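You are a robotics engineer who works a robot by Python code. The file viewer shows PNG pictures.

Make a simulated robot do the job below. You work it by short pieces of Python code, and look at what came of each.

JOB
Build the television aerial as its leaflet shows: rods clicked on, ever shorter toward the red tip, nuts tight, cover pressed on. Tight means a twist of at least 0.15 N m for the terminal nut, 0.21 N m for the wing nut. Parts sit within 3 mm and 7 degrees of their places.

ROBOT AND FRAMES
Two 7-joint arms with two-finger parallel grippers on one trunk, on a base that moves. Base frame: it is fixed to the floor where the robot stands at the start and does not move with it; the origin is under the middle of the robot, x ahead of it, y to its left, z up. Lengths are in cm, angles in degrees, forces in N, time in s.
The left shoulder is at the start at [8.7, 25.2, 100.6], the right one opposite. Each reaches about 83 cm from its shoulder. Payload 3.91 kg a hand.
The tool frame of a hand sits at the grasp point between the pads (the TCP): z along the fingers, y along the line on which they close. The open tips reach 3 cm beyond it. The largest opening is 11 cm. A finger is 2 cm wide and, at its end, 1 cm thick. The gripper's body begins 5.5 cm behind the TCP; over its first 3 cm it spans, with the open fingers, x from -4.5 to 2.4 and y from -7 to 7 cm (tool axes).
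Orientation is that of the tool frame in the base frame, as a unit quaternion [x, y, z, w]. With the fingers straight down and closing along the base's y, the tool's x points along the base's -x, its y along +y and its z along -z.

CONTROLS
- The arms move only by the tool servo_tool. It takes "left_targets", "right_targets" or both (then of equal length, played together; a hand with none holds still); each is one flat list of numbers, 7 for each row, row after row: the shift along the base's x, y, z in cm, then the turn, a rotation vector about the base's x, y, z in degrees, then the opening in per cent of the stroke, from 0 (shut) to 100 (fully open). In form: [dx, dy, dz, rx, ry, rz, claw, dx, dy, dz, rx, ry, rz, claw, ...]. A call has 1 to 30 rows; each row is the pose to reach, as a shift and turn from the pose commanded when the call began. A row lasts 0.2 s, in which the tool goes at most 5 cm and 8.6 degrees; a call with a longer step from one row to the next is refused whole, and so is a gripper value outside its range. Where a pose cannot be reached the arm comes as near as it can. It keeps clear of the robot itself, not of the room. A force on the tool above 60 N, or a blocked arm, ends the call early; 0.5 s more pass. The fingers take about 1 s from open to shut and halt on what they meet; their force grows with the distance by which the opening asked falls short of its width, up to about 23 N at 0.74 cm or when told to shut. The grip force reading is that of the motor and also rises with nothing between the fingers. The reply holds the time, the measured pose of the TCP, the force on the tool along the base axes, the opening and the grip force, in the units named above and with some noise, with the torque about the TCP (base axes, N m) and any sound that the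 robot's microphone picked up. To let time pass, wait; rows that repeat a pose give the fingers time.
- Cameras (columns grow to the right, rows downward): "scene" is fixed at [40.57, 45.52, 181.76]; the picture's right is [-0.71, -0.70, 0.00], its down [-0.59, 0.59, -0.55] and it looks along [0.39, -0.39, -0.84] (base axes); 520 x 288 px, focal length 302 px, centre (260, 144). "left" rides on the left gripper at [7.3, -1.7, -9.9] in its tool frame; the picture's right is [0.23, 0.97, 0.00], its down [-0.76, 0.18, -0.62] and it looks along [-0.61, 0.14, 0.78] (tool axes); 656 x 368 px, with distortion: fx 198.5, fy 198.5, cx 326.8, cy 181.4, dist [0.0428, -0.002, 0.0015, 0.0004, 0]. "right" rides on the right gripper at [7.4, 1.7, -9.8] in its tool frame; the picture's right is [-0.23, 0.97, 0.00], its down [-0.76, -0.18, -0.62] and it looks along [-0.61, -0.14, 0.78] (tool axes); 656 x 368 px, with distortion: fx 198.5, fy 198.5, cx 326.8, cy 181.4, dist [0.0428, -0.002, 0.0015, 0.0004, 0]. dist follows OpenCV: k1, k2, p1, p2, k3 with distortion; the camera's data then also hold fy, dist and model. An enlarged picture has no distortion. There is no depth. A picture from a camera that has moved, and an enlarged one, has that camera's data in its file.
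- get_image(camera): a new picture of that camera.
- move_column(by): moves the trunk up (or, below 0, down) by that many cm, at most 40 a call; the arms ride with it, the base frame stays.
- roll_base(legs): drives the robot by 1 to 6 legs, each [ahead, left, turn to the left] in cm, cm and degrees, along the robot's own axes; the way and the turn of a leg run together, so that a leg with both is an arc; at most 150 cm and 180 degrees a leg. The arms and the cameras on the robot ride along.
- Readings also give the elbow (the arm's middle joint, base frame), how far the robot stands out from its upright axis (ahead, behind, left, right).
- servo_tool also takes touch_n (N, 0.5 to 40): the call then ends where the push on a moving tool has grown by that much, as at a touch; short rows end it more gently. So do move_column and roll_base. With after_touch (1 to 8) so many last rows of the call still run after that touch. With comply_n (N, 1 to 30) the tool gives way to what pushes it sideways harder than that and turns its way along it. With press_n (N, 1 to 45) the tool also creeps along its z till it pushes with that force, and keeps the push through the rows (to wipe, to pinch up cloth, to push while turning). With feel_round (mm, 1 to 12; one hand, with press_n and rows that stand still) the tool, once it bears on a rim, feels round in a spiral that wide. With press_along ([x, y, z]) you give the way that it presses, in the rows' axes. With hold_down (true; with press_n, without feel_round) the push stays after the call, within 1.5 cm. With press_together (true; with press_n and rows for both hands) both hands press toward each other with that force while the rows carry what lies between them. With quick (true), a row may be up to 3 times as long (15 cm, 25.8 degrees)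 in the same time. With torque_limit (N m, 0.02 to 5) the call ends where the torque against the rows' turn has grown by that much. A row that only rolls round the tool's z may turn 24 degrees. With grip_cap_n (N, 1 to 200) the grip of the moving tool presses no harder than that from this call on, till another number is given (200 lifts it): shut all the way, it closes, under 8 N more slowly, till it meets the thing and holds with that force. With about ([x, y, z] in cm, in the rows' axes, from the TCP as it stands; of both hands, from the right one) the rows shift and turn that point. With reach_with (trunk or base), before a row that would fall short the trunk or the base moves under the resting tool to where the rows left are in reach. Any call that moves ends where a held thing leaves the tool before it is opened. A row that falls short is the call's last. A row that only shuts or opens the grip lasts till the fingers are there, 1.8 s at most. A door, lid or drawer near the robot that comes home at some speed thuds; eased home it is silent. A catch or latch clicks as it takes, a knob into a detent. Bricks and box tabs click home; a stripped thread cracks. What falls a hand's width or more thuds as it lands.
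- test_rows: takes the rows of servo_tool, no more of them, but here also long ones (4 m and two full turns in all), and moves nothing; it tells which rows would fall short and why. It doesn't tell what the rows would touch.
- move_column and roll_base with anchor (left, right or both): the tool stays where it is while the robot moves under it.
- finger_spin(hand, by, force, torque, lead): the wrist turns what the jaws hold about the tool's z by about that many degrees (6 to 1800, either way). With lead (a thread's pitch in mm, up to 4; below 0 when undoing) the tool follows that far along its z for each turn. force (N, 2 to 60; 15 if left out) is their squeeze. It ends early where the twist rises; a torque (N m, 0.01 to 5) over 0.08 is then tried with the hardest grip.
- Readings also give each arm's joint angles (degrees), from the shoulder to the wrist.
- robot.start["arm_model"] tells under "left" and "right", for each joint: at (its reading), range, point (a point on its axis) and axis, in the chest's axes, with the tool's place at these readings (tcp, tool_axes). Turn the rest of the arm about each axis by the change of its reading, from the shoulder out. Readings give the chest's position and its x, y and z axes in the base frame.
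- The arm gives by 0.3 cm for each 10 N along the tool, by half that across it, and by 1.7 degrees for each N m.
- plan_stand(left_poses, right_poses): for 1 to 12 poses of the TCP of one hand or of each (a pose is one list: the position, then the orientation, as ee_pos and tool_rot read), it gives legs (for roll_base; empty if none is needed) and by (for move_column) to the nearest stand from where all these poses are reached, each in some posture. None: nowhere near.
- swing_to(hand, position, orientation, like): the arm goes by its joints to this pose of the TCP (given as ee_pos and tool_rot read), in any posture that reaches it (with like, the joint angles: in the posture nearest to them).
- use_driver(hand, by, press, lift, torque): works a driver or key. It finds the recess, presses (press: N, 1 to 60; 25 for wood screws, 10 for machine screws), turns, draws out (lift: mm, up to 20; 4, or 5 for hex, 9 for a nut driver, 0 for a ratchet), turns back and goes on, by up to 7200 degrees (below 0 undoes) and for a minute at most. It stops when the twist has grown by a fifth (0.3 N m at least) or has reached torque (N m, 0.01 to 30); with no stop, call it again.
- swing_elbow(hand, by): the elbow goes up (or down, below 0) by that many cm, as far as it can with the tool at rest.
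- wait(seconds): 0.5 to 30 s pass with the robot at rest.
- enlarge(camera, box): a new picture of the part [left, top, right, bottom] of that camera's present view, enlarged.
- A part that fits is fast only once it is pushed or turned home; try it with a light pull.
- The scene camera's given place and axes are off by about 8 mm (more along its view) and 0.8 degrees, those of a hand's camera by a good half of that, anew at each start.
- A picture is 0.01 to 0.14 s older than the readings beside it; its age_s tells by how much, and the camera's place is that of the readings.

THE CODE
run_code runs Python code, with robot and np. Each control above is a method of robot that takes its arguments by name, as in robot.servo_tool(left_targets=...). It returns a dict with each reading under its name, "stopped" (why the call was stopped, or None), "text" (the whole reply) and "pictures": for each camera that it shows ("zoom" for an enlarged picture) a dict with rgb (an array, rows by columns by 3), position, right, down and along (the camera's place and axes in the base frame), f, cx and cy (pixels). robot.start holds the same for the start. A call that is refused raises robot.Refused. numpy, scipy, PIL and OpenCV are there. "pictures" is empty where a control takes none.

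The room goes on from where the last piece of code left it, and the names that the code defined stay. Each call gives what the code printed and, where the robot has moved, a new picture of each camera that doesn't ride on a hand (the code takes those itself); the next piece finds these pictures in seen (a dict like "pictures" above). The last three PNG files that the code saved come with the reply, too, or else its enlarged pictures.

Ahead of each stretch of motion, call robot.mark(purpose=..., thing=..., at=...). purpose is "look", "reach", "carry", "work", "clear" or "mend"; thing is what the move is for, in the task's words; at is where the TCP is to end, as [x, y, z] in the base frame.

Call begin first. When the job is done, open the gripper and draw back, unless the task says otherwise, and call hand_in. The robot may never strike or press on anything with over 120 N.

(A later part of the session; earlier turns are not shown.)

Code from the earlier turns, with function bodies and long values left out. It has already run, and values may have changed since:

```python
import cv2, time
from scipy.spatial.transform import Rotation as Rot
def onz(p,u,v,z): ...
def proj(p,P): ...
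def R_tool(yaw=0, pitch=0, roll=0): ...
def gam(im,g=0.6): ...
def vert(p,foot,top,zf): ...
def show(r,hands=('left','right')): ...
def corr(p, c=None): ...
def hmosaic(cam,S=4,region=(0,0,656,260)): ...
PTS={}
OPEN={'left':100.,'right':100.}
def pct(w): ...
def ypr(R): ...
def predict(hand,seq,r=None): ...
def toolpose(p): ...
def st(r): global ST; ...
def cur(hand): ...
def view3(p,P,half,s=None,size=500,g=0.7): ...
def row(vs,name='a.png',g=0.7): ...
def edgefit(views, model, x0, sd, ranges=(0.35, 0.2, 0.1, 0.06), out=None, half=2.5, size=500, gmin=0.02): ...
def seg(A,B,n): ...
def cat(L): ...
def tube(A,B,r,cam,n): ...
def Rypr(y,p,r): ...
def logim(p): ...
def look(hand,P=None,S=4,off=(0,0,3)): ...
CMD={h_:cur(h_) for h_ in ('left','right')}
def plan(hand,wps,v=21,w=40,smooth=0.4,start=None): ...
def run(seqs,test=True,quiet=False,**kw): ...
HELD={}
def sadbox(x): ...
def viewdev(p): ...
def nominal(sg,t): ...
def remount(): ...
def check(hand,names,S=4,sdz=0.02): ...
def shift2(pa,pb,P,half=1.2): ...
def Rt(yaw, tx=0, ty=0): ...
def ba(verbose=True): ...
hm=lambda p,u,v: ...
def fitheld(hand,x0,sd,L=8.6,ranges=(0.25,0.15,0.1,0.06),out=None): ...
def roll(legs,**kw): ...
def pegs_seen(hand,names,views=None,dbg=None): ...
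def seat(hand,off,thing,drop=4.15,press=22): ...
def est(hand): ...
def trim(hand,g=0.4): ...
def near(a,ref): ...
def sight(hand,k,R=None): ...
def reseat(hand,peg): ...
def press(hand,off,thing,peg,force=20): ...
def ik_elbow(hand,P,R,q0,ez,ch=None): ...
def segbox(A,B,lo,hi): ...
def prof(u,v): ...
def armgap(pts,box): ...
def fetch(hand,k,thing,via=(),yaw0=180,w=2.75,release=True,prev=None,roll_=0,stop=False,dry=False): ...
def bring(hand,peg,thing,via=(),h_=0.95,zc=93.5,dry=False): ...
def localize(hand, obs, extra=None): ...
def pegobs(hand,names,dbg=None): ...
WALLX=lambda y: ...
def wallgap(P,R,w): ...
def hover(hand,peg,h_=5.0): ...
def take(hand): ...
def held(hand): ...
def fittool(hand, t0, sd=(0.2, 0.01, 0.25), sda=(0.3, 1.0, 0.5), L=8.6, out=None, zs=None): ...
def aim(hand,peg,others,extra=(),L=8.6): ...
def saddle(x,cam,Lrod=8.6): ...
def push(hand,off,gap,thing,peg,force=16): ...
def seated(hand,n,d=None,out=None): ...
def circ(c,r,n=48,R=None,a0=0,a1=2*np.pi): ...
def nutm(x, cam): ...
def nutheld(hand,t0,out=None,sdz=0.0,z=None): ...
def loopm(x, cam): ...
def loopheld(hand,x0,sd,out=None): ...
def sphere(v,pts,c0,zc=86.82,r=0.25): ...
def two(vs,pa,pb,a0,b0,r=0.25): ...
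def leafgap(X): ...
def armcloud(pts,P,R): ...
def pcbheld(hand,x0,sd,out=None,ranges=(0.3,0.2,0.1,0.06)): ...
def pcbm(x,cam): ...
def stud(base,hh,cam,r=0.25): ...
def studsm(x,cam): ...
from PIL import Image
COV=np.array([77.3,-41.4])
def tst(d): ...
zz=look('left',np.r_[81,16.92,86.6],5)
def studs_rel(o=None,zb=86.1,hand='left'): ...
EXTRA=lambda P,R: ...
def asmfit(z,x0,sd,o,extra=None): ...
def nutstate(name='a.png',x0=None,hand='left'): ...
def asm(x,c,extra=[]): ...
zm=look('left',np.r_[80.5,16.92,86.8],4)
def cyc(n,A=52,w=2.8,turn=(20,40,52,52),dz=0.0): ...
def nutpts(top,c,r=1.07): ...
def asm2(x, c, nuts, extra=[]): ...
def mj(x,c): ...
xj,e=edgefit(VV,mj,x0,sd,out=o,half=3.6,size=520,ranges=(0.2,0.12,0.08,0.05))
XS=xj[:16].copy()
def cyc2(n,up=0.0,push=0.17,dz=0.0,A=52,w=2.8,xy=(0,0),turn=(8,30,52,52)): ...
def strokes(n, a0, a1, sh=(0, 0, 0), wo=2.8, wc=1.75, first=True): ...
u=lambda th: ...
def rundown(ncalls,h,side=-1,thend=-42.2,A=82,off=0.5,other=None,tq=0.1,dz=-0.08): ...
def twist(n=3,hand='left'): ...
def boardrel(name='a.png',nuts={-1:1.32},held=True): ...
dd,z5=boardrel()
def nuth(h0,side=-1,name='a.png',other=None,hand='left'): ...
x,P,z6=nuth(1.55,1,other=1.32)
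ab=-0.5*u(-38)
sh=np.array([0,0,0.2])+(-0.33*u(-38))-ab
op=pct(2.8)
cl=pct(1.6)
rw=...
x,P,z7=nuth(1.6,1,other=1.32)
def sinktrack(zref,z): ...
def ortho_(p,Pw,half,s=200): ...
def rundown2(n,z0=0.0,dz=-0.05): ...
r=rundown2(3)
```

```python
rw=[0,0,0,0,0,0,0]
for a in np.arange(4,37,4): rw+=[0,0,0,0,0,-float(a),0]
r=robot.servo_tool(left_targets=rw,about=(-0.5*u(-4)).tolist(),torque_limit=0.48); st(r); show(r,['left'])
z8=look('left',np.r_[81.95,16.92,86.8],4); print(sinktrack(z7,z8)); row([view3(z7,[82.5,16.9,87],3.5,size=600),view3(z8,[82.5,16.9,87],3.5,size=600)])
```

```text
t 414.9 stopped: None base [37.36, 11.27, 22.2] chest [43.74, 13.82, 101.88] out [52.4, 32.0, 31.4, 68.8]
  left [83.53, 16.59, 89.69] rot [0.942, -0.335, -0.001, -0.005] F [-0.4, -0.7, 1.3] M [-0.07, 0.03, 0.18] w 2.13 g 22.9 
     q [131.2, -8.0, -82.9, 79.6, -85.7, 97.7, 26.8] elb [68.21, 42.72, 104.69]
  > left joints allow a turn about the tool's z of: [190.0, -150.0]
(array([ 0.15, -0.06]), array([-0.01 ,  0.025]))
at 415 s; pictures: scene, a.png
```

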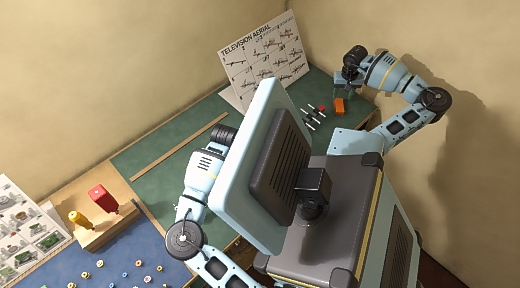

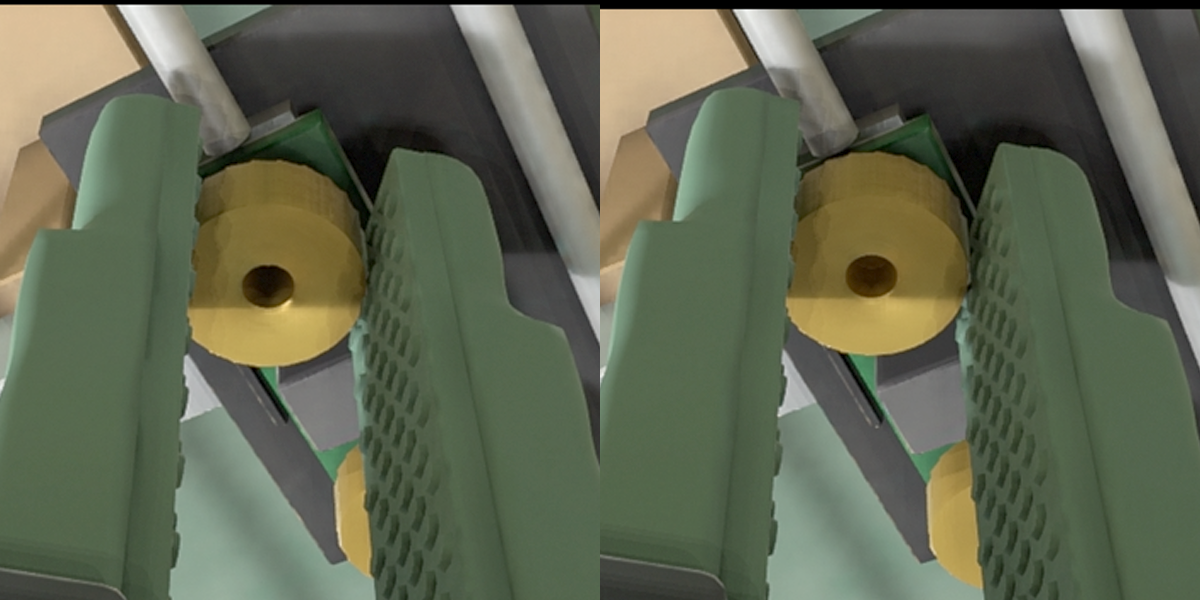

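```python
def covm(x,cam):
    R=Rypr(*x[3:6]); hl,hw,H=x[6:9]; c=R.inv().apply(cam-x[:3]); S_=[]
    for s in(-1,1):
        S_+=[seg((-hl*.93,s*hw,0),(hl*.93,s*hw,0),50),seg((s*hl,-hw*.85,0),(s*hl,hw*.85,0),26)]
    X,T=cat(S_); return x[:3]+R.apply(X),R.apply(T),[]
zc=look('right',np.r_[COV,81],2.6); o=[]
xc,e=edgefit([zc],covm,[*COV,81.25,-47.5,0,0,3.9,1.8,2.55],[.5,.5,.2,3,0,0,.05,.05,0],out=o,half=5.5,size=800,ranges=(0.5,0.3,0.15,0.08)); print(xc.round(3),e.round(3)); P,R=toolpose(zc); print(P,ypr(R),R.inv().apply(xc[:3]-P))
z_=look('right',np.r_[COV+[-2.6,2.8],80.5],6)
Image.fromarray(np.hstack([o[0],cv2.resize(gam(z_['rgb'],0.6),(1400,800))])).save('a.png')
```

```text
[ 77.312 -41.407  81.563 -47.075   0.      0.      3.993   1.775   2.55 ] [0.026 0.047 0.137 0.052 0.    0.    0.033 0.015 0.   ]
[ 77.496 -41.642  88.584] [-47.622   0.338  -0.028] [0.339 0.027 7.019]
at 415 s; pictures: none, as the robot has not moved
```

View a.png

```text
The path a.png is not an absolute path, it should start with `/`. Maybe you meant /a.png?
```

```python
Image.fromarray(np.hstack([o[0],cv2.resize(gam(z_['rgb'],0.6),(1400,800))])).save('c.png')
```

```text
at 415 s; pictures: none, as the robot has not moved
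```

```python
import os; print(os.getcwd(), os.listdir('.')[:30]); 
im=Image.fromarray(np.hstack([o[0],cv2.resize(gam(z_['rgb'],0.6),(1400,800))])).resize((1650,600)); im.save('a.png'); print(im.size)
```

```text
/workdir/runs/start0 ['dbg.png', 'now.json', 'mw.png', '.link', 't.png', 'm0.png', '.new', 'a.png', '.mark', 'c.png', 's.png', 'scene.png', 'z0.png', '.shown', 'z1.png', 'printed.txt', 'left.png', 'pics', 'z2.png', 'o.png', 'b.png', 'right.png']
(1650, 600)
at 415 s; pictures: a.png
```

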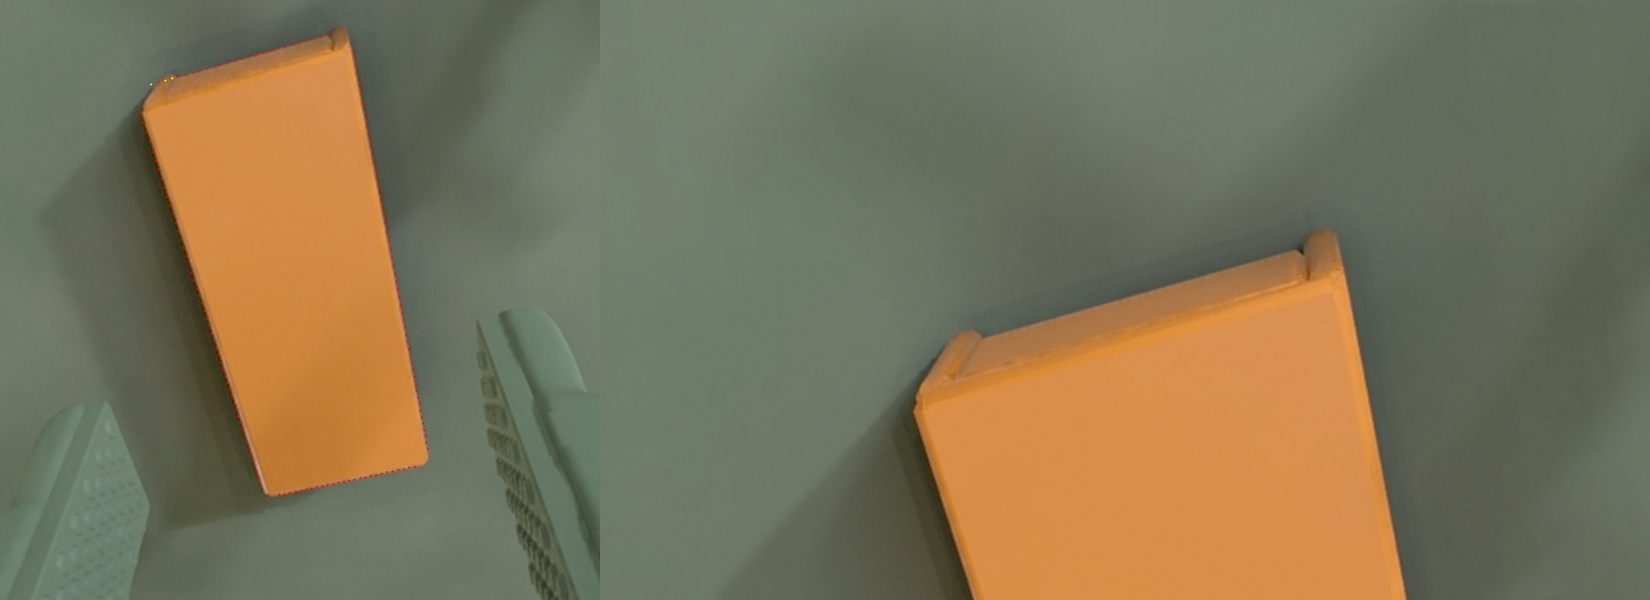

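```python
def covm(x,cam):
    R=Rypr(*x[3:6]); hl,hw,H=x[6:9]; c=R.inv().apply(cam-x[:3]); S_=[]
    for s in(-1,1):
        zy=-H if s*c[1]>hw+0.2 else -0.05; zx=-x[9] if s*c[0]>hl+0.2 else -0.05
        S_+=[seg((-hl*.93,s*hw,zy),(hl*.93,s*hw,zy),50),seg((s*hl,-hw*.7,zx),(s*hl,hw*.7,zx),26)]
    X,T=cat(S_); return x[:3]+R.apply(X),R.apply(T),[]
o=[]; xc,e=edgefit([zc],covm,[*COV,81.25,-47.5,0,0,3.9,1.8,2.55,1.6],[.5,.5,.05,3,0,0,.05,.05,0,0.1],out=o,half=5.5,size=800,ranges=(0.5,0.3,0.15,0.08)); print(xc.round(3),e.round(3)); P,R=toolpose(zc); rel=xc[:3]-P; print(rel)
CMD['left']=est('left'); OPEN['left']=0
P0,R0=CMD['left']; BR=np.array([73.4,44.0]); Ry=R_tool(89)
sl=[(P0,R0,pct(3.3))]+plan('left',[(P0+[0,0,3.0],None,3.3,10),([81,25,94.5],R_tool(126),4.5),([75,39,94],R_tool(96),5.6),([*BR,90.5],Ry,5.6),([*BR,87.5],Ry,5.6,8)],start=(P0,R0,pct(3.3)))
Pr,Rr=CMD['right']; dyaw=xc[3]-ypr(R)[0]; Rg=Rot.from_euler('z',dyaw,degrees=True)*Rr; Pg=Pr+[rel[0],rel[1],rel[2]+1.5]
sr=plan('right',[(np.r_[Pg[:2],Pg[2]+3],Rg,5.2,8),(Pg,Rg,5.0,5)]); print(Pg,dyaw,len(sl),len(sr))
sr=[(Pr,Rr,OPEN['right'])]*max(0,len(sl)-len(sr))+sr
print(tst({'left':sl,'right':sr})); print([ (p[0].round(0)[-1]) for p in predict('left',sl)])
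Image.fromarray(o[0]).save('a.png')
```

```text
[ 77.451 -41.605  81.268 -47.051   0.      0.      3.967   1.811   2.55    1.618] [0.011 0.018 0.048 0.052 0.    0.    0.014 0.006 0.    0.099]
[-0.045  0.037 -7.316]
[ 77.255 -41.363  82.684] 0.5708379166493529 14 7
every row is in reach
[np.float64(27.0), np.float64(27.0), np.float64(26.0), np.float64(23.0), np.float64(17.0), np.float64(9.0), np.float64(1.0), np.float64(-8.0), np.float64(-18.0), np.float64(-28.0), np.float64(-34.0), np.float64(-37.0), np.float64(-38.0), np.float64(-38.0)]
at 415 s; pictures: scene, a.png
```

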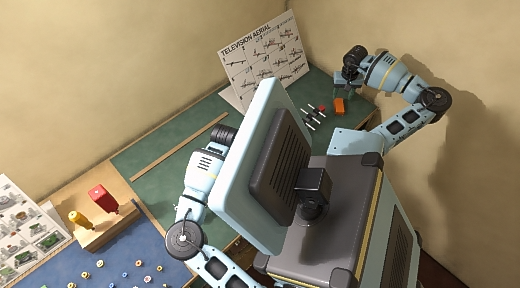

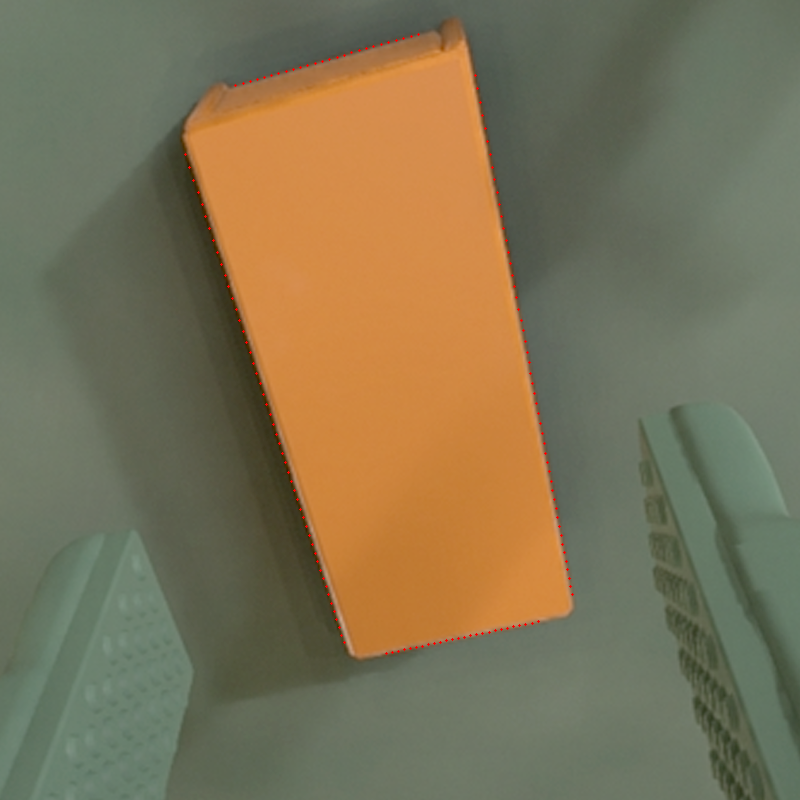

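```python
robot.mark(purpose='reach',thing='cover (left hand goes on to the mast bracket)',at=list(Pg))
r=run({'left':sl+[sl[-1]],'right':sr+[(Pg,Rg,0)]})
def covheld(o=None):
    z=look('right',None,2.2,off=(0.5,0,2.0)); P,R=toolpose(z); y=ypr(R)[0]
    x,e=edgefit([z],covm,[*(P+R.apply([0,0,1.5])),y,0,0,3.95,1.8,2.55,1.62],[.4,.1,.2,1,1,1,.01,.005,0,0.05],out=o,half=5.5,size=700,ranges=(0.4,0.25,0.15,0.08))
    t=R.inv().apply(x[:3]-P); Q=R.inv()*Rypr(*x[3:6]); print('cover',x.round(3),e.round(3),'in hand',t.round(3),'tool ypr',np.round(ypr(R),2)); return t,Q,z
o=[]; t,Q,z=covheld(o); HELD['right']=(t,Q)
zb1=look('left',np.r_[73.4,42.5,79.5],4)
Image.fromarray(np.hstack([o[0],cv2.resize(gam(zb1['rgb'],0.7),(1000,562)).__array__() if False else np.pad(cv2.resize(gam(zb1['rgb'],0.7),(950,535)),((0,165),(0,0),(0,0)))])).save('a.png')
```

```text
t 419.3 stopped: None base [37.36, 11.27, 22.2] chest [43.88, 13.93, 101.8] out [52.0, 32.0, 52.1, 68.8]
  left [73.34, 44.06, 87.28] rot [-0.698, 0.716, -0.003, -0.003] F [-0.8, 0.2, 0.2] M [0.0, -0.02, -0.02] w 5.57 g 0.0 
     q [128.5, 42.5, -83.4, 116.9, -83.6, 96.4, -38.8] elb [52.39, 66.5, 102.39]
  right [77.29, -41.54, 82.66] rot [0.4, 0.917, 0.0, 0.001] F [0.2, 0.2, -0.2] M [0.0, 0.01, 0.01] w 3.54 g 22.5 
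     q [111.0, 132.7, -84.4, 114.7, -83.4, 81.2, -128.6] elb [46.72, -40.77, 105.95]
  > left joints allow a turn about the tool's z of: [130.0, -210.0]
  > right joints allow a turn about the tool's z of: [300.0, -40.0]
cover [ 77.272 -41.47   81.22  -46.218   0.389   1.218   3.959   1.796   2.55    1.643] [0.012 0.016 0.025 0.106 0.342 0.35  0.009 0.005 0.    0.049] in hand [0.04  0.043 1.485] tool ypr [-47.03   0.28   0.07]
at 419 s; pictures: scene, a.png
```

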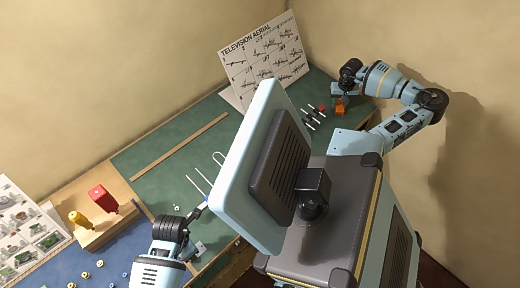

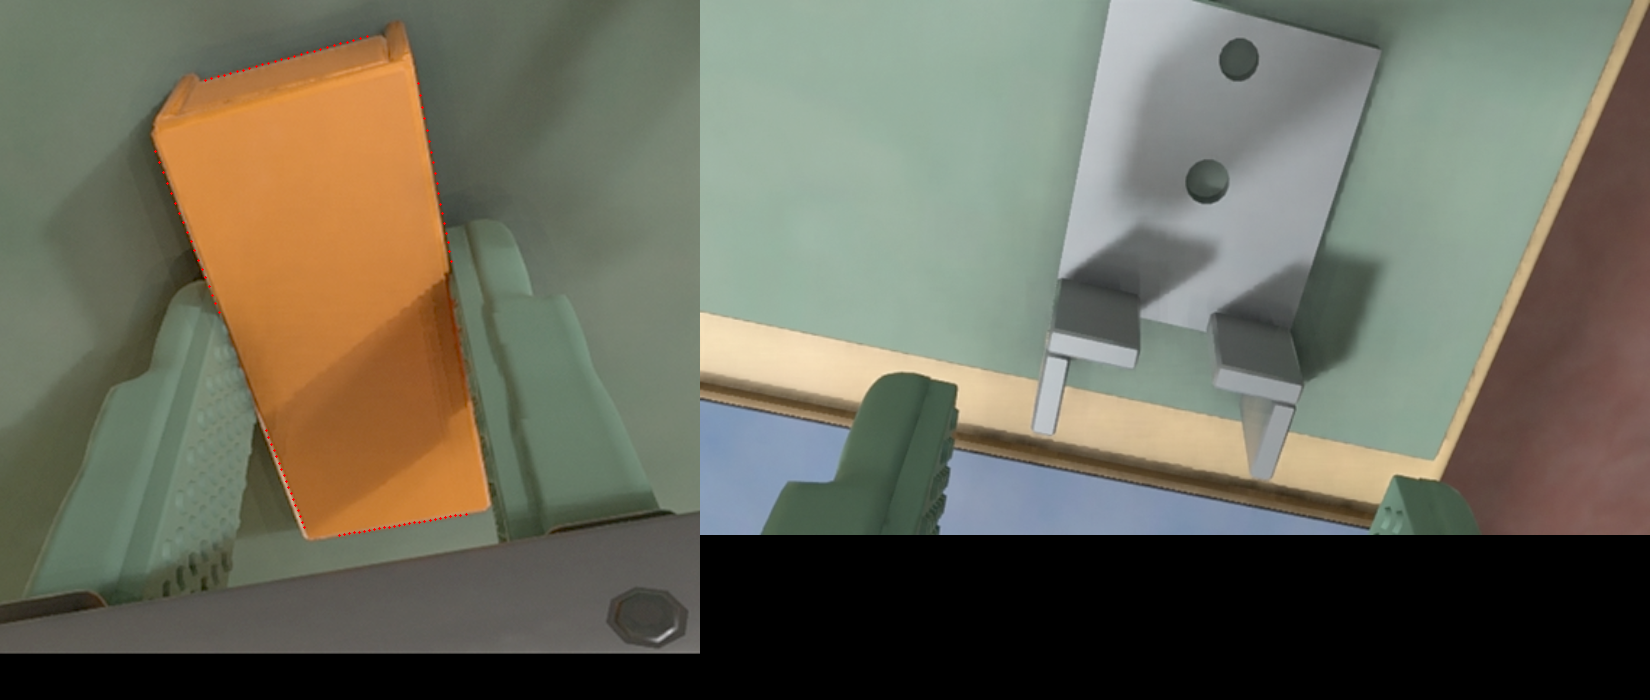

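```python
trim('right',0.6); P0,R0=CMD['right']; SC=np.array([81.05,16.93]); Ry=R_tool(-1.15)
wr=[(P0+[0,0,4],None,None,14),([79,-37,94],R_tool(-44),None),([84,-22,95],R_tool(-36),None),([85,-3,95],R_tool(-18),None),([*SC,95.5],Ry,None),([*SC,92.6],Ry,None,6)]
sr=plan('right',wr); print(len(sr),tst({'right':sr+[(np.r_[SC,89],Ry,0)]})); print([p[0].round(0).tolist() for p in predict('right',sr)][::4])
```

```text
22 every row is in reach
[[111.0, 133.0, -83.0, 115.0, -83.0, 82.0, -129.0], [107.0, 129.0, -61.0, 118.0, -73.0, 97.0, -121.0], [100.0, 105.0, -43.0, 127.0, -71.0, 104.0, -97.0], [116.0, 70.0, -51.0, 129.0, -73.0, 115.0, -76.0], [123.0, 40.0, -61.0, 122.0, -76.0, 115.0, -67.0], [122.0, 30.0, -65.0, 118.0, -82.0, 112.0, -68.0]]
at 419 s; pictures: scene
```

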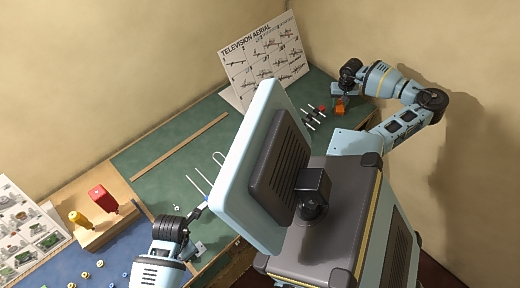

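```python
robot.mark(purpose='carry',thing='cover',at=[*SC,89.9])
r=run({'right':sr})
o=[]; t,Q,z=covheld(o); HELD['right']=(t,Q)
zp=hmosaic('right',4,(180,10,520,240)); zp['w']=ST['right_width']
Image.fromarray(gam(zp['rgb'],0.7)).save('a.png')
```

```text
t 424.1 stopped: None base [37.36, 11.27, 22.2] chest [43.74, 13.89, 101.84] out [52.0, 32.0, 52.1, 47.9]
  right [81.01, 16.89, 92.71] rot [0.011, 1.0, 0.0, 0.003] F [0.6, -0.2, -0.4] M [0.03, 0.0, 0.01] w 3.54 g 22.7 
     q [135.9, 33.9, -81.6, 117.9, -75.7, 98.5, -70.8] elb [87.53, -12.98, 106.18]
  > right joints allow a turn about the tool's z of: [250.0, -100.0]
cover [81.058 16.899 91.154 -0.771 -1.485  0.576  3.96   1.794  2.55   1.642] [0.02  0.005 0.025 0.111 0.364 0.38  0.01  0.005 0.    0.05 ] in hand [0.048 0.012 1.597] tool ypr [-1.13  0.31 -0.04]
at 424 s; pictures: scene, a.png
```

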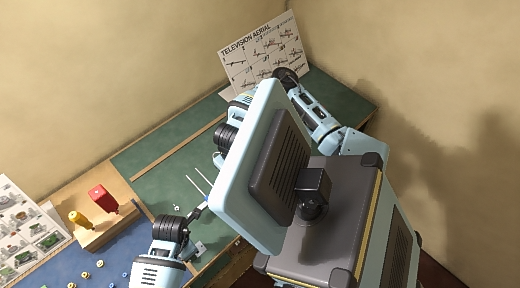

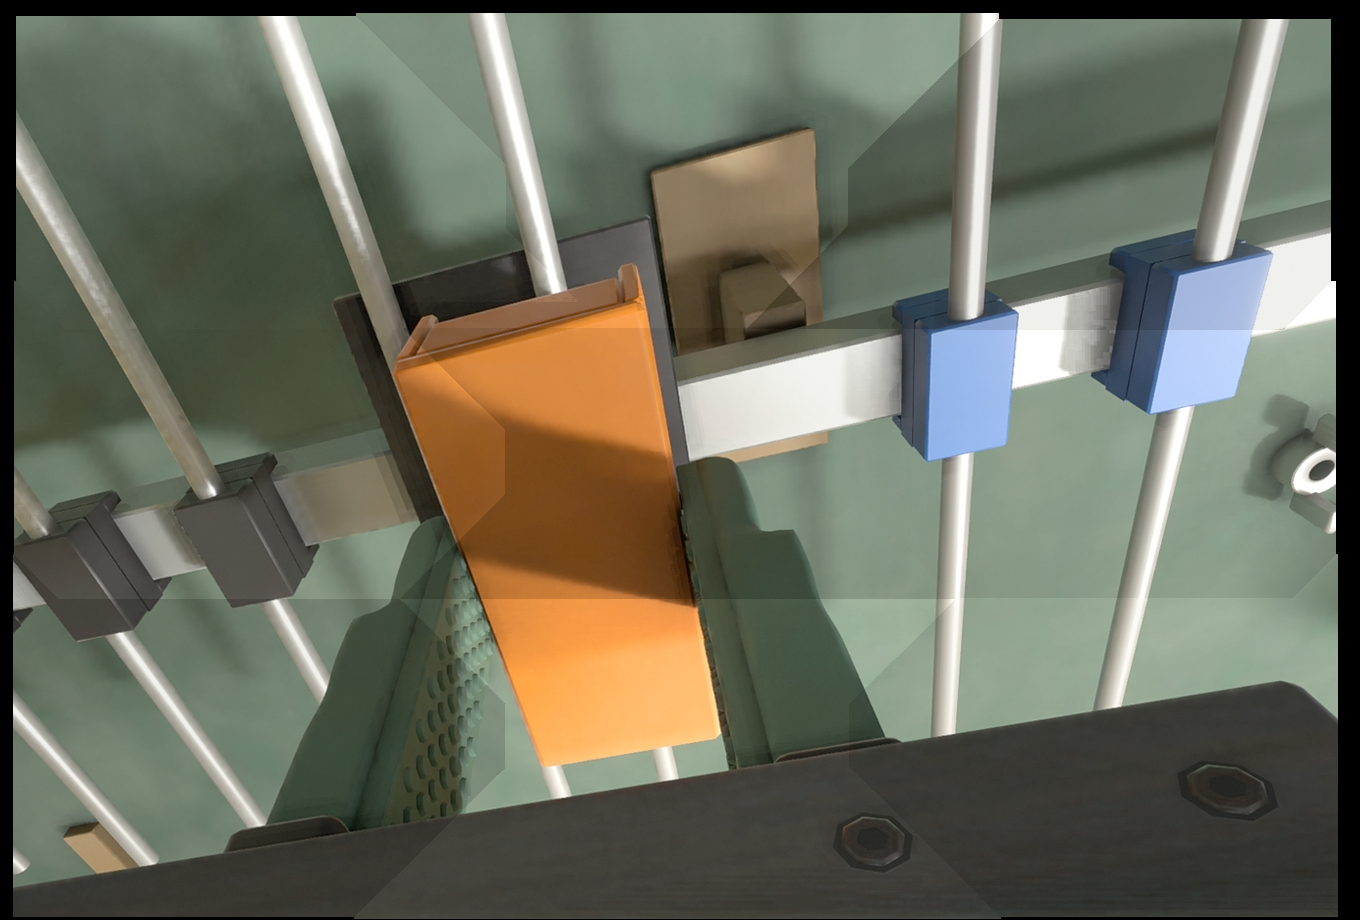

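```python
print({k:np.round(v,2) for k,v in PTS.items() if k.startswith(('pl','s1','s2'))})
def platem(x,c,g,boxes=[]):
    # g: xl,xh,yl,yh,z(top rel board), thickness, rib y, rib half length, rib top
    Rb=Rypr(x[3],0,0); xl,xh,yl,yh,zt,th=g[:6]; cl=Rb.inv().apply(np.array(c)-x[:3])
    f=lambda cond: zt-th if cond else zt
    S_=[seg((xl+.1,yl,f(cl[1]<yl)),(xh-.1,yl,f(cl[1]<yl)),50),seg((xl+.1,yh,f(cl[1]>yh)),(xh-.1,yh,f(cl[1]>yh)),50),seg((xl,yl+.1,f(cl[0]<xl)),(xl,yh-.1,f(cl[0]<xl)),50),seg((xh,yl+.1,f(cl[0]>xh)),(xh,yh-.1,f(cl[0]>xh)),50)]
    X,T=cat(S_); return x[:3]+Rb.apply(X),Rb.apply(T),boxes
VP=[zz,z5,z6,zm]
def fitpose(z,nuts,ex_):
    x,e=edgefit([z],lambda x,c:asm2(np.r_[x[:4],XS[4:]],c,nuts,ex_),XS[:4],[.2,.2,.15,.3],ranges=(0.25,0.2,0.12,0.08,0.05)); return x
PP=[np.r_[xj[:4]],fitpose(z5,{-1:1.32,1:1.55},[]),None,xj[:4]+xj[21:25]]
o=[]
for z_,p_ in ((zz,PP[0]),(z5,PP[1]),(zm,PP[3])):
    v=view3(z_,[81,16.5,85.8],5.5,size=550); im=gam(v['rgb'],0.55).copy(); q=corr(v); Rb=Rypr(p_[3],0,0)
    X=platem(p_,q['position'],[-4.05,4.05,-4.2,2.15,-0.5,0.3])[0]
    Xr=np.array([[a,s*1.36,b] for a in(-1.05,1.05) for s in(-1,1) for b in(-0.5,0)])
    for a in proj(q,np.r_[X,p_[:3]+Rb.apply(Xr)]): cv2.circle(im,(int(a[0]),int(a[1])),1,(255,0,0),-1)
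    o.append(im)
Image.fromarray(np.hstack(o)).save('a.png'); print(PP)
```

```text
{'s1': array([83.32, 16.87, 86.4 ]), 's2': array([78.92, 16.95, 86.4 ]), 'pl1': array([76.98, 12.83, 85.64]), 'pl2': array([77.11, 19.01, 85.59]), 'pl3': array([85.17, 18.91, 85.68]), 'pl4': array([85.08, 12.66, 85.62])}
[array([81.067, 16.953, 86.367, -0.972]), array([81.13 , 16.974, 86.21 , -1.753]), None, array([81.052, 16.987, 86.377, -1.214])]
at 424 s; pictures: a.png
```

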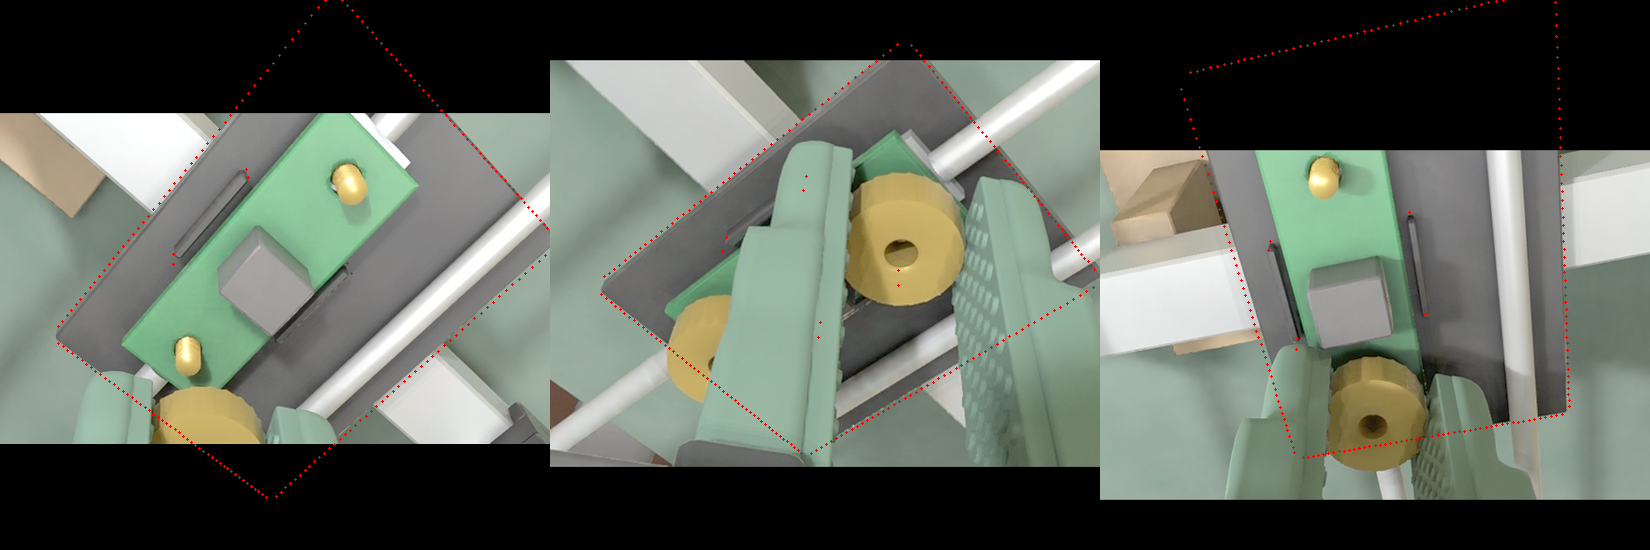

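```python
V2=[zz,zm]; P2=[PP[0],PP[3]]; C2=[corr(p)['position'] for p in V2]
def mg(g,c):
    i=int(np.argmin([np.linalg.norm(c-p) for p in C2])); gg=g[3:]; x=P2[i]; Rb=Rypr(x[3],0,0)
    X,T,B=platem(x,c,[-gg[0],gg[0],gg[1],gg[2],gg[3],gg[4]],[(x[:3]+Rb.apply([-2.2,0,2.8 if i==0 else 1.1]),Rb,(1.2,1.2,0.6))])
    X2,T2=cat(tube(x[:3]+Rb.apply([-4,gg[5],gg[6]]),x[:3]+Rb.apply([5,gg[5],gg[6]]),gg[7],c,30)); return np.r_[X,X2],np.r_[T,T2],B
o=[]; g,e=edgefit(V2,mg,[81,16,86,4.05,-4.2,2.1,-0.55,0.25,-3.2,-0.25,0.3],[0,0,0,.1,.1,.1,.15,.1,.1,.15,.03],out=o,half=5.5,size=550,ranges=(0.25,0.15,0.08,0.05)); print(g[3:].round(3),e[3:].round(3)); G=g[3:]
def platerel(o,z=None):
    z=z or look('right',np.r_[79,16.5,86.2],2.6); P,R=toolpose(z); t,Q=HELD['right']; cb=(P+R.apply(t+[0,0,1.27]),R,(4.05,1.9,1.35))
    def m(x,c):
        Rb=Rypr(x[3],0,0); X,T,B=platem(x,c,[-G[0],G[0],G[1],G[2],G[3],G[4]],[cb])
        X2,T2=cat(tube(x[:3]+Rb.apply([-9,G[5],G[6]]),x[:3]+Rb.apply([0,G[5],G[6]]),G[7],c,24)+tube(x[:3]+Rb.apply([-9,0,G[6]]),x[:3]+Rb.apply([-3.4,0,G[6]]),G[7],c,16))
        X3,T3=cat([seg((s*0.9,a,G[3]-G[4]-0.05 if s>0 else G[3]-G[4]-0.05-1.8),(s*0.9,b,G[3]-G[4]-0.05 if s>0 else G[3]-G[4]-0.05-1.8),14) for s in(1,) for a,b in((2.6,6),)])
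        return np.r_[X,X2],np.r_[T,T2],B
    x,e=edgefit([z],m,[*SC,86.28,-1.15],[.3,.3,.2,.5],out=o,half=6.5,size=550,ranges=(0.3,0.2,0.12,0.07)); c=P+R.apply(t)
    print('plate',x.round(3),e.round(3),'tool',P.round(2),np.round(ypr(R),2),' centre - cover top',(x[:3]-c).round(3)); return x[:3]-c,x
dd,xp=platerel(o); Image.fromarray(np.hstack(o)).save('a.png')
```

```text
[ 4.076 -4.196  2.106 -0.667  0.259 -3.149 -0.31   0.3  ] [0.002 0.003 0.003 0.006 0.022 0.003 0.008 0.001]
plate [81.2   16.992 86.279 -1.07 ] [0.003 0.004 0.012 0.046] tool [81.1  16.89 92.75] [-1.13  0.31 -0.04]  centre - cover top [ 0.142  0.093 -4.875]
at 424 s; pictures: a.png
```

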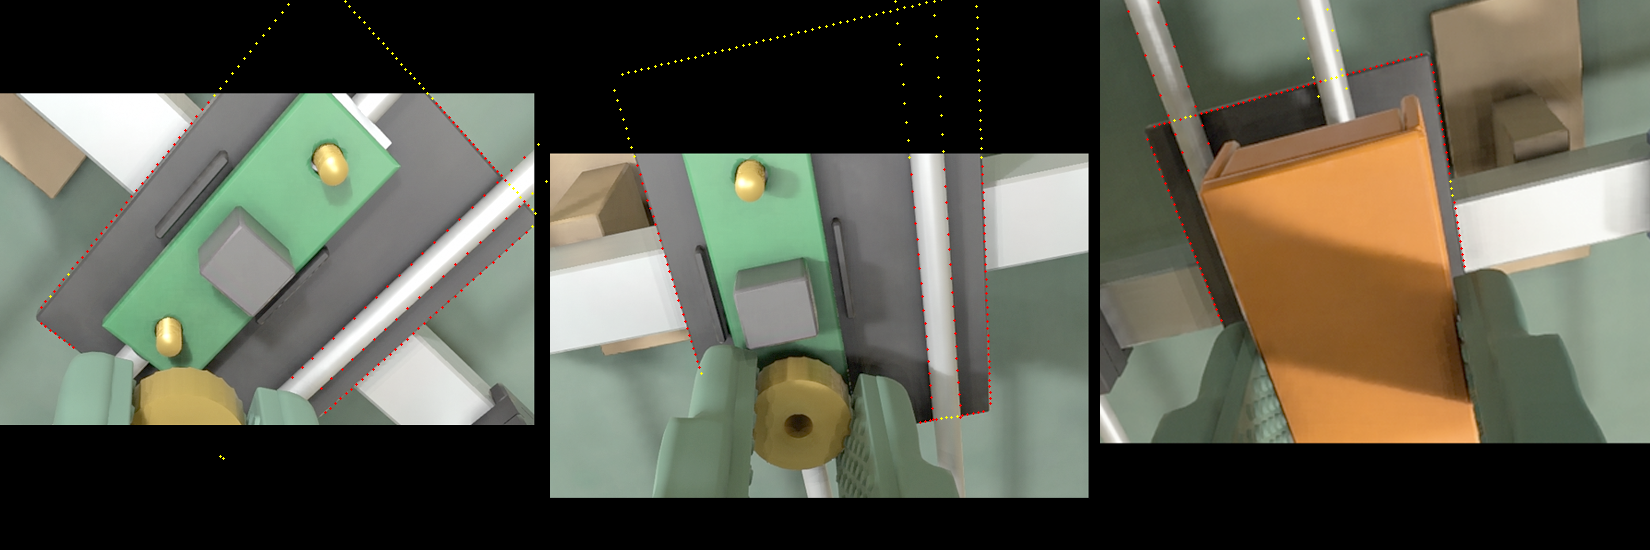

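```python
P0,R0=CMD['right']; s=np.array([0.13,0.09,0])
r=run({'right':[(P0+s*min(1,d/0.8)-[0,0,d],R0,0) for d in (0.4,0.9,1.4,1.8,2.05,2.1)]},touch_n=5)
o=[]; t,Q,z=covheld(o); dd,xp=platerel(o); Image.fromarray(np.hstack([cv2.resize(o[0],(550,550)),o[1]])).save('a.png')
```

```text
t 425.7 stopped: None base [37.36, 11.27, 22.2] chest [43.74, 13.89, 101.83] out [52.0, 32.0, 52.1, 47.9]
  right [81.13, 16.85, 90.62] rot [0.011, 1.0, 0.0, 0.003] F [-0.6, -0.4, -0.6] M [0.02, -0.03, 0.01] w 3.54 g 23.2 
     q [133.6, 34.2, -82.9, 118.7, -78.5, 97.0, -70.8] elb [87.94, -12.83, 105.25]
  > right joints allow a turn about the tool's z of: [250.0, -100.0]
cover [81.065 17.005 89.066 -0.787 -0.341  0.853  3.957  1.796  2.55   1.638] [0.019 0.005 0.025 0.106 0.343 0.36  0.01  0.005 0.    0.049] in hand [0.058 0.019 1.508] tool ypr [-1.3   0.27  0.01]
plate [81.046 17.007 86.23  -1.234] [0.003 0.004 0.01  0.046] tool [81.12 16.99 90.57] [-1.3   0.27  0.01]  centre - cover top [-0.028  0.009 -2.747]
at 426 s; pictures: scene, a.png
```

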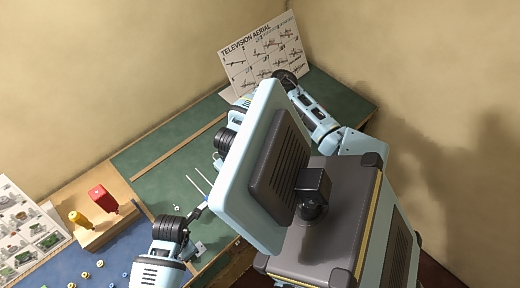

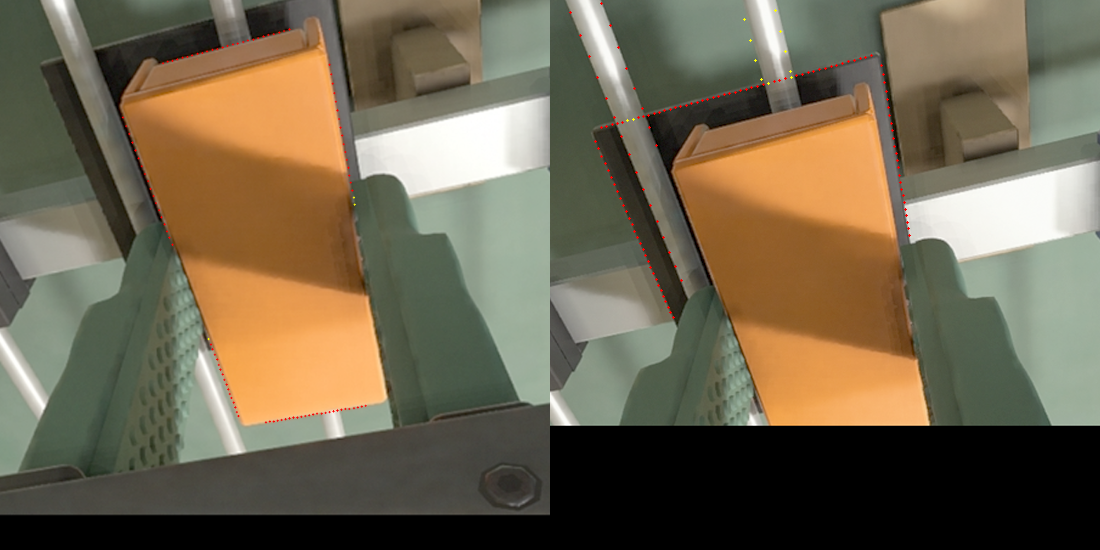

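```python
P0,R0=CMD['right']; robot.mark(purpose='work',thing='cover',at=list(P0-[0,0,0.9]))
r=run({'right':[(P0-[0,0,d],R0,0) for d in np.arange(0.2,2.21,0.2)]},touch_n=20)
o=[]; t,Q,z=covheld(o); HELD['right']=(t,Q); dd,xp=platerel(o); Image.fromarray(np.hstack([cv2.resize(o[0],(550,550)),o[1]])).save('a.png')
```

```text
t 428.1 stopped: stopped in row 9 (right hand): the force on the tool changed by as much as was asked; the commanded pose now lies on the row's line, as far along as the tool got base [37.36, 11.27, 22.2] chest [43.7, 13.88, 101.83] out [51.9, 32.0, 52.1, 47.9]
  right [80.84, 16.93, 89.86] rot [0.011, 1.0, 0.0, 0.002] F [-3.5, -0.2, 0.9] M [0.03, -0.01, -0.04] w 3.54 g 22.9 
     q [132.7, 34.2, -83.0, 119.2, -79.4, 96.7, -70.4] elb [87.76, -13.02, 104.74]
  > right joints allow a turn about the tool's z of: [250.0, -100.0]
  > heard: snap
  > stopped in row 9 (right hand): the force on the tool changed by as much as was asked; the commanded pose now lies on the row's line, as far along as the tool got
cover [80.721 17.011 88.476 -0.781 -0.216  0.695  3.956  1.796  2.55   1.636] [0.019 0.005 0.025 0.107 0.344 0.359 0.01  0.005 0.    0.049] in hand [0.058 0.019 1.501] tool ypr [-1.29  0.14  0.03]
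plate [80.899 16.966 86.277 -1.212] [0.005 0.004 0.009 0.065] tool [80.77 16.99 89.98] [-1.29  0.14  0.03]  centre - cover top [ 0.178 -0.045 -2.199]
at 428 s; pictures: scene, a.png
```

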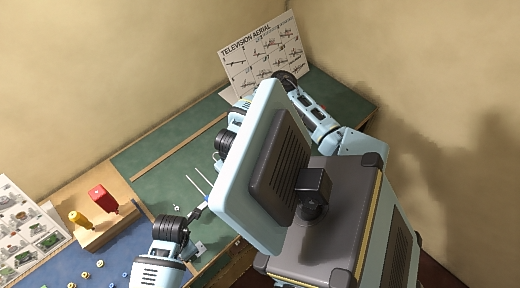

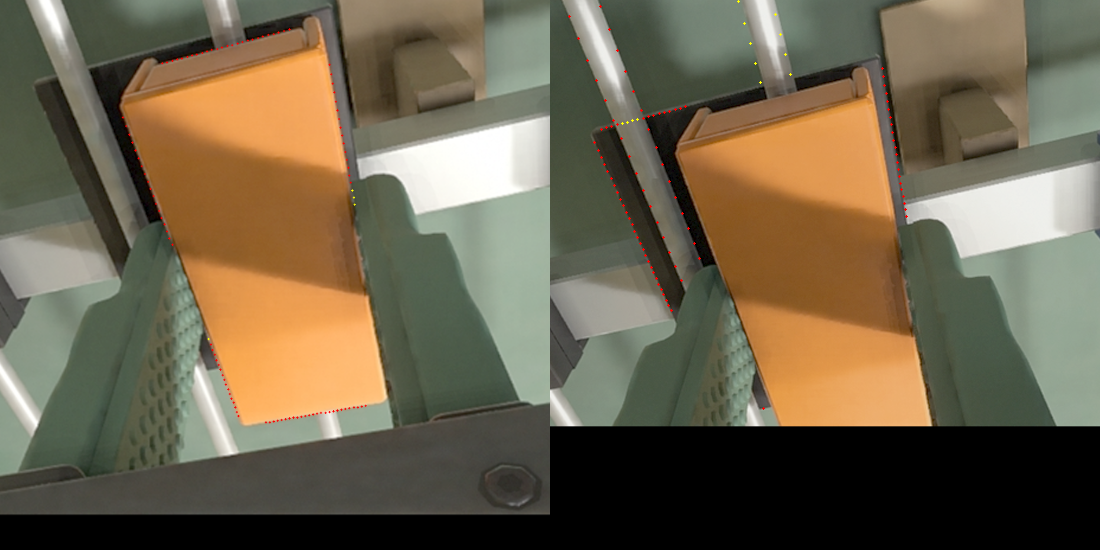

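```python
zb=look('left',np.r_[73.4,42.3,79.5],3.2); P,R=toolpose(zb); print(P,ypr(R))
v=view3(zb,[73.4,42.3,79.5],4.5,size=1000); Image.fromarray(gam(v['rgb'],0.8)).save('a.png'); vb=v
```

```text
[73.296 43.99  87.475] [88.504 -0.534  0.074]
at 428 s; pictures: a.png
```

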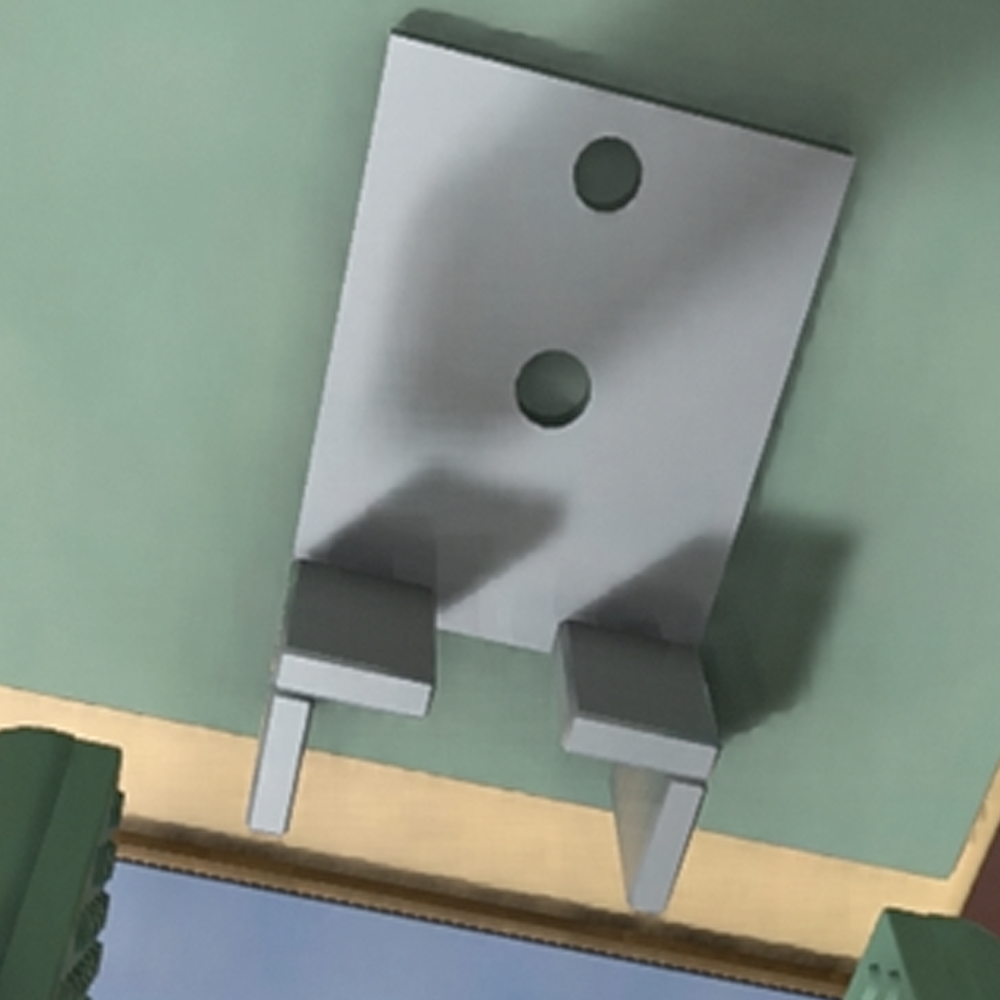

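```python
q=corr(vb); zf=78.75
for n_,uv in dict(c1=(390,36),c2=(853,157),small=(607,175),big=(553,389),f1=(297,558),f2=(436,588),f3=(563,622),f4=(703,648),back1=(440,628),back2=(550,653)).items(): print(n_,onz(q,*uv,zf).round(2))
print(vert(q,(297,558),(280,655),zf),vert(q,(436,588),(433,683),zf),vert(q,(703,648),(720,745),zf))
zt=vert(q,(436,588),(433,683),zf)[1][2]
for n_,uv in dict(t1=(280,655),t1b=(275,687),j1=(277,697),j1i=(311,702),j2=(248,829),j2i=(287,835),t4=(720,745),t4b=(709,780),k1=(705,786),k2=(665,912),k2i=(628,907)).items(): print(n_,onz(q,*uv,zt).round(2))
print('rim',onz(q,300,748,79.0).round(2),onz(q,800,847,79.0).round(2))
```

```text
c1 [75.03 39.   78.75]
c2 [71.01 39.1  78.75]
small [73.03 39.66 78.75]
big [73.07 41.47 78.75]
f1 [75.11 43.47 78.75]
f2 [73.75 43.49 78.75]
f3 [72.47 43.58 78.75]
f4 [71.06 43.57 78.75]
back1 [73.63 43.88 78.75]
back2 [72.53 43.92 78.75]
(array([75.107, 43.47 , 78.75 ]), array([75.124, 43.47 , 81.064])) (array([73.751, 43.495, 78.75 ]), array([73.773, 43.499, 80.971])) (array([71.064, 43.567, 78.75 ]), array([71.125, 43.601, 80.889]))
t1 [75.12 43.51 80.97]
t1b [75.12 43.81 80.97]
j1 [75.09 43.9  80.97]
j1i [74.79 43.89 80.97]
j2 [75.16 45.23 80.97]
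j2i [74.8  45.22 80.97]
t4 [71.14 43.57 80.97]
t4b [71.15 43.91 80.97]
k1 [71.17 43.98 80.97]
k2 [71.18 45.31 80.97]
k2i [71.54 45.33 80.97]
rim [74.78 45.28 79.  ] [69.54 45.35 79.  ]
at 428 s; pictures: none, as the robot has not moved
```

```python
CMD['right']=est('right'); OPEN['right']=0; Pr,Rr=CMD['right']
Pl,Rl=CMD['left']; Pc,Rc_=cur('left'); Pg=Pl+(np.array([73.14,44.22,82.62])-Pc); 
Rg=R_tool(88.7)*Rc_.inv()*Rl; print(Pl,Pg,ypr(Rg))
sr=[(Pr,Rr,pct(4.8))]+plan('right',[(Pr+[0,0,3.5],None,4.8,10),([82.5,8,97],R_tool(-12),4.8),([84,-4,97],R_tool(-25),4.8)],start=(Pr,Rr,pct(4.8)))
sl=plan('left',[(np.r_[Pg[:2],Pg[2]+2.5],Rg,5.6,7),(Pg,Rg,5.4,5)]); 
sl=[(Pl,Rl,OPEN['left'])]*max(0,len(sr)-len(sl))+sl; print(len(sl),len(sr))
robot.mark(purpose='reach',thing='mast bracket (right hand lets go of the cover and draws clear)',at=list(Pg))
r=run({'left':sl+[(Pg,Rg,0)],'right':sr+[sr[-1]]})
zb2=look('left',np.r_[73.1,42.3,79.5],2.6); zcv=look('right',np.r_[81,17,87],4)
Image.fromarray(gam(np.vstack([cv2.resize(zb2['rgb'],(1100,620)),cv2.resize(zcv['rgb'],(1100,620))]),0.7)).save('a.png')
```

```text
[73.4 44.  87.5] [73.244 44.23  82.645] [89.197  0.533 -0.079]
10 10
t 432.0 stopped: None base [37.36, 11.27, 22.2] chest [43.74, 13.8, 101.93] out [51.9, 32.0, 52.4, 62.8]
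  left [73.23, 44.38, 82.69] rot [-0.699, 0.715, 0.0, 0.0] F [0.6, 0.0, 0.9] M [0.01, 0.0, 0.01] w 3.92 g 23.0 
     q [123.4, 43.5, -86.3, 118.3, -90.1, 92.7, -38.9] elb [52.19, 66.78, 100.16]
  right [84.15, -3.96, 96.83] rot [0.214, 0.977, 0.0, 0.002] F [0.4, -0.3, 0.0] M [0.0, 0.01, 0.01] w 4.82 g 0.0 
     q [139.6, 71.3, -75.0, 128.1, -68.0, 109.0, -71.8] elb [78.23, -32.28, 104.85]
  > left joints allow a turn about the tool's z of: [130.0, -210.0]
  > right joints allow a turn about the tool's z of: [240.0, -100.0]
at 432 s; pictures: scene, a.png
```

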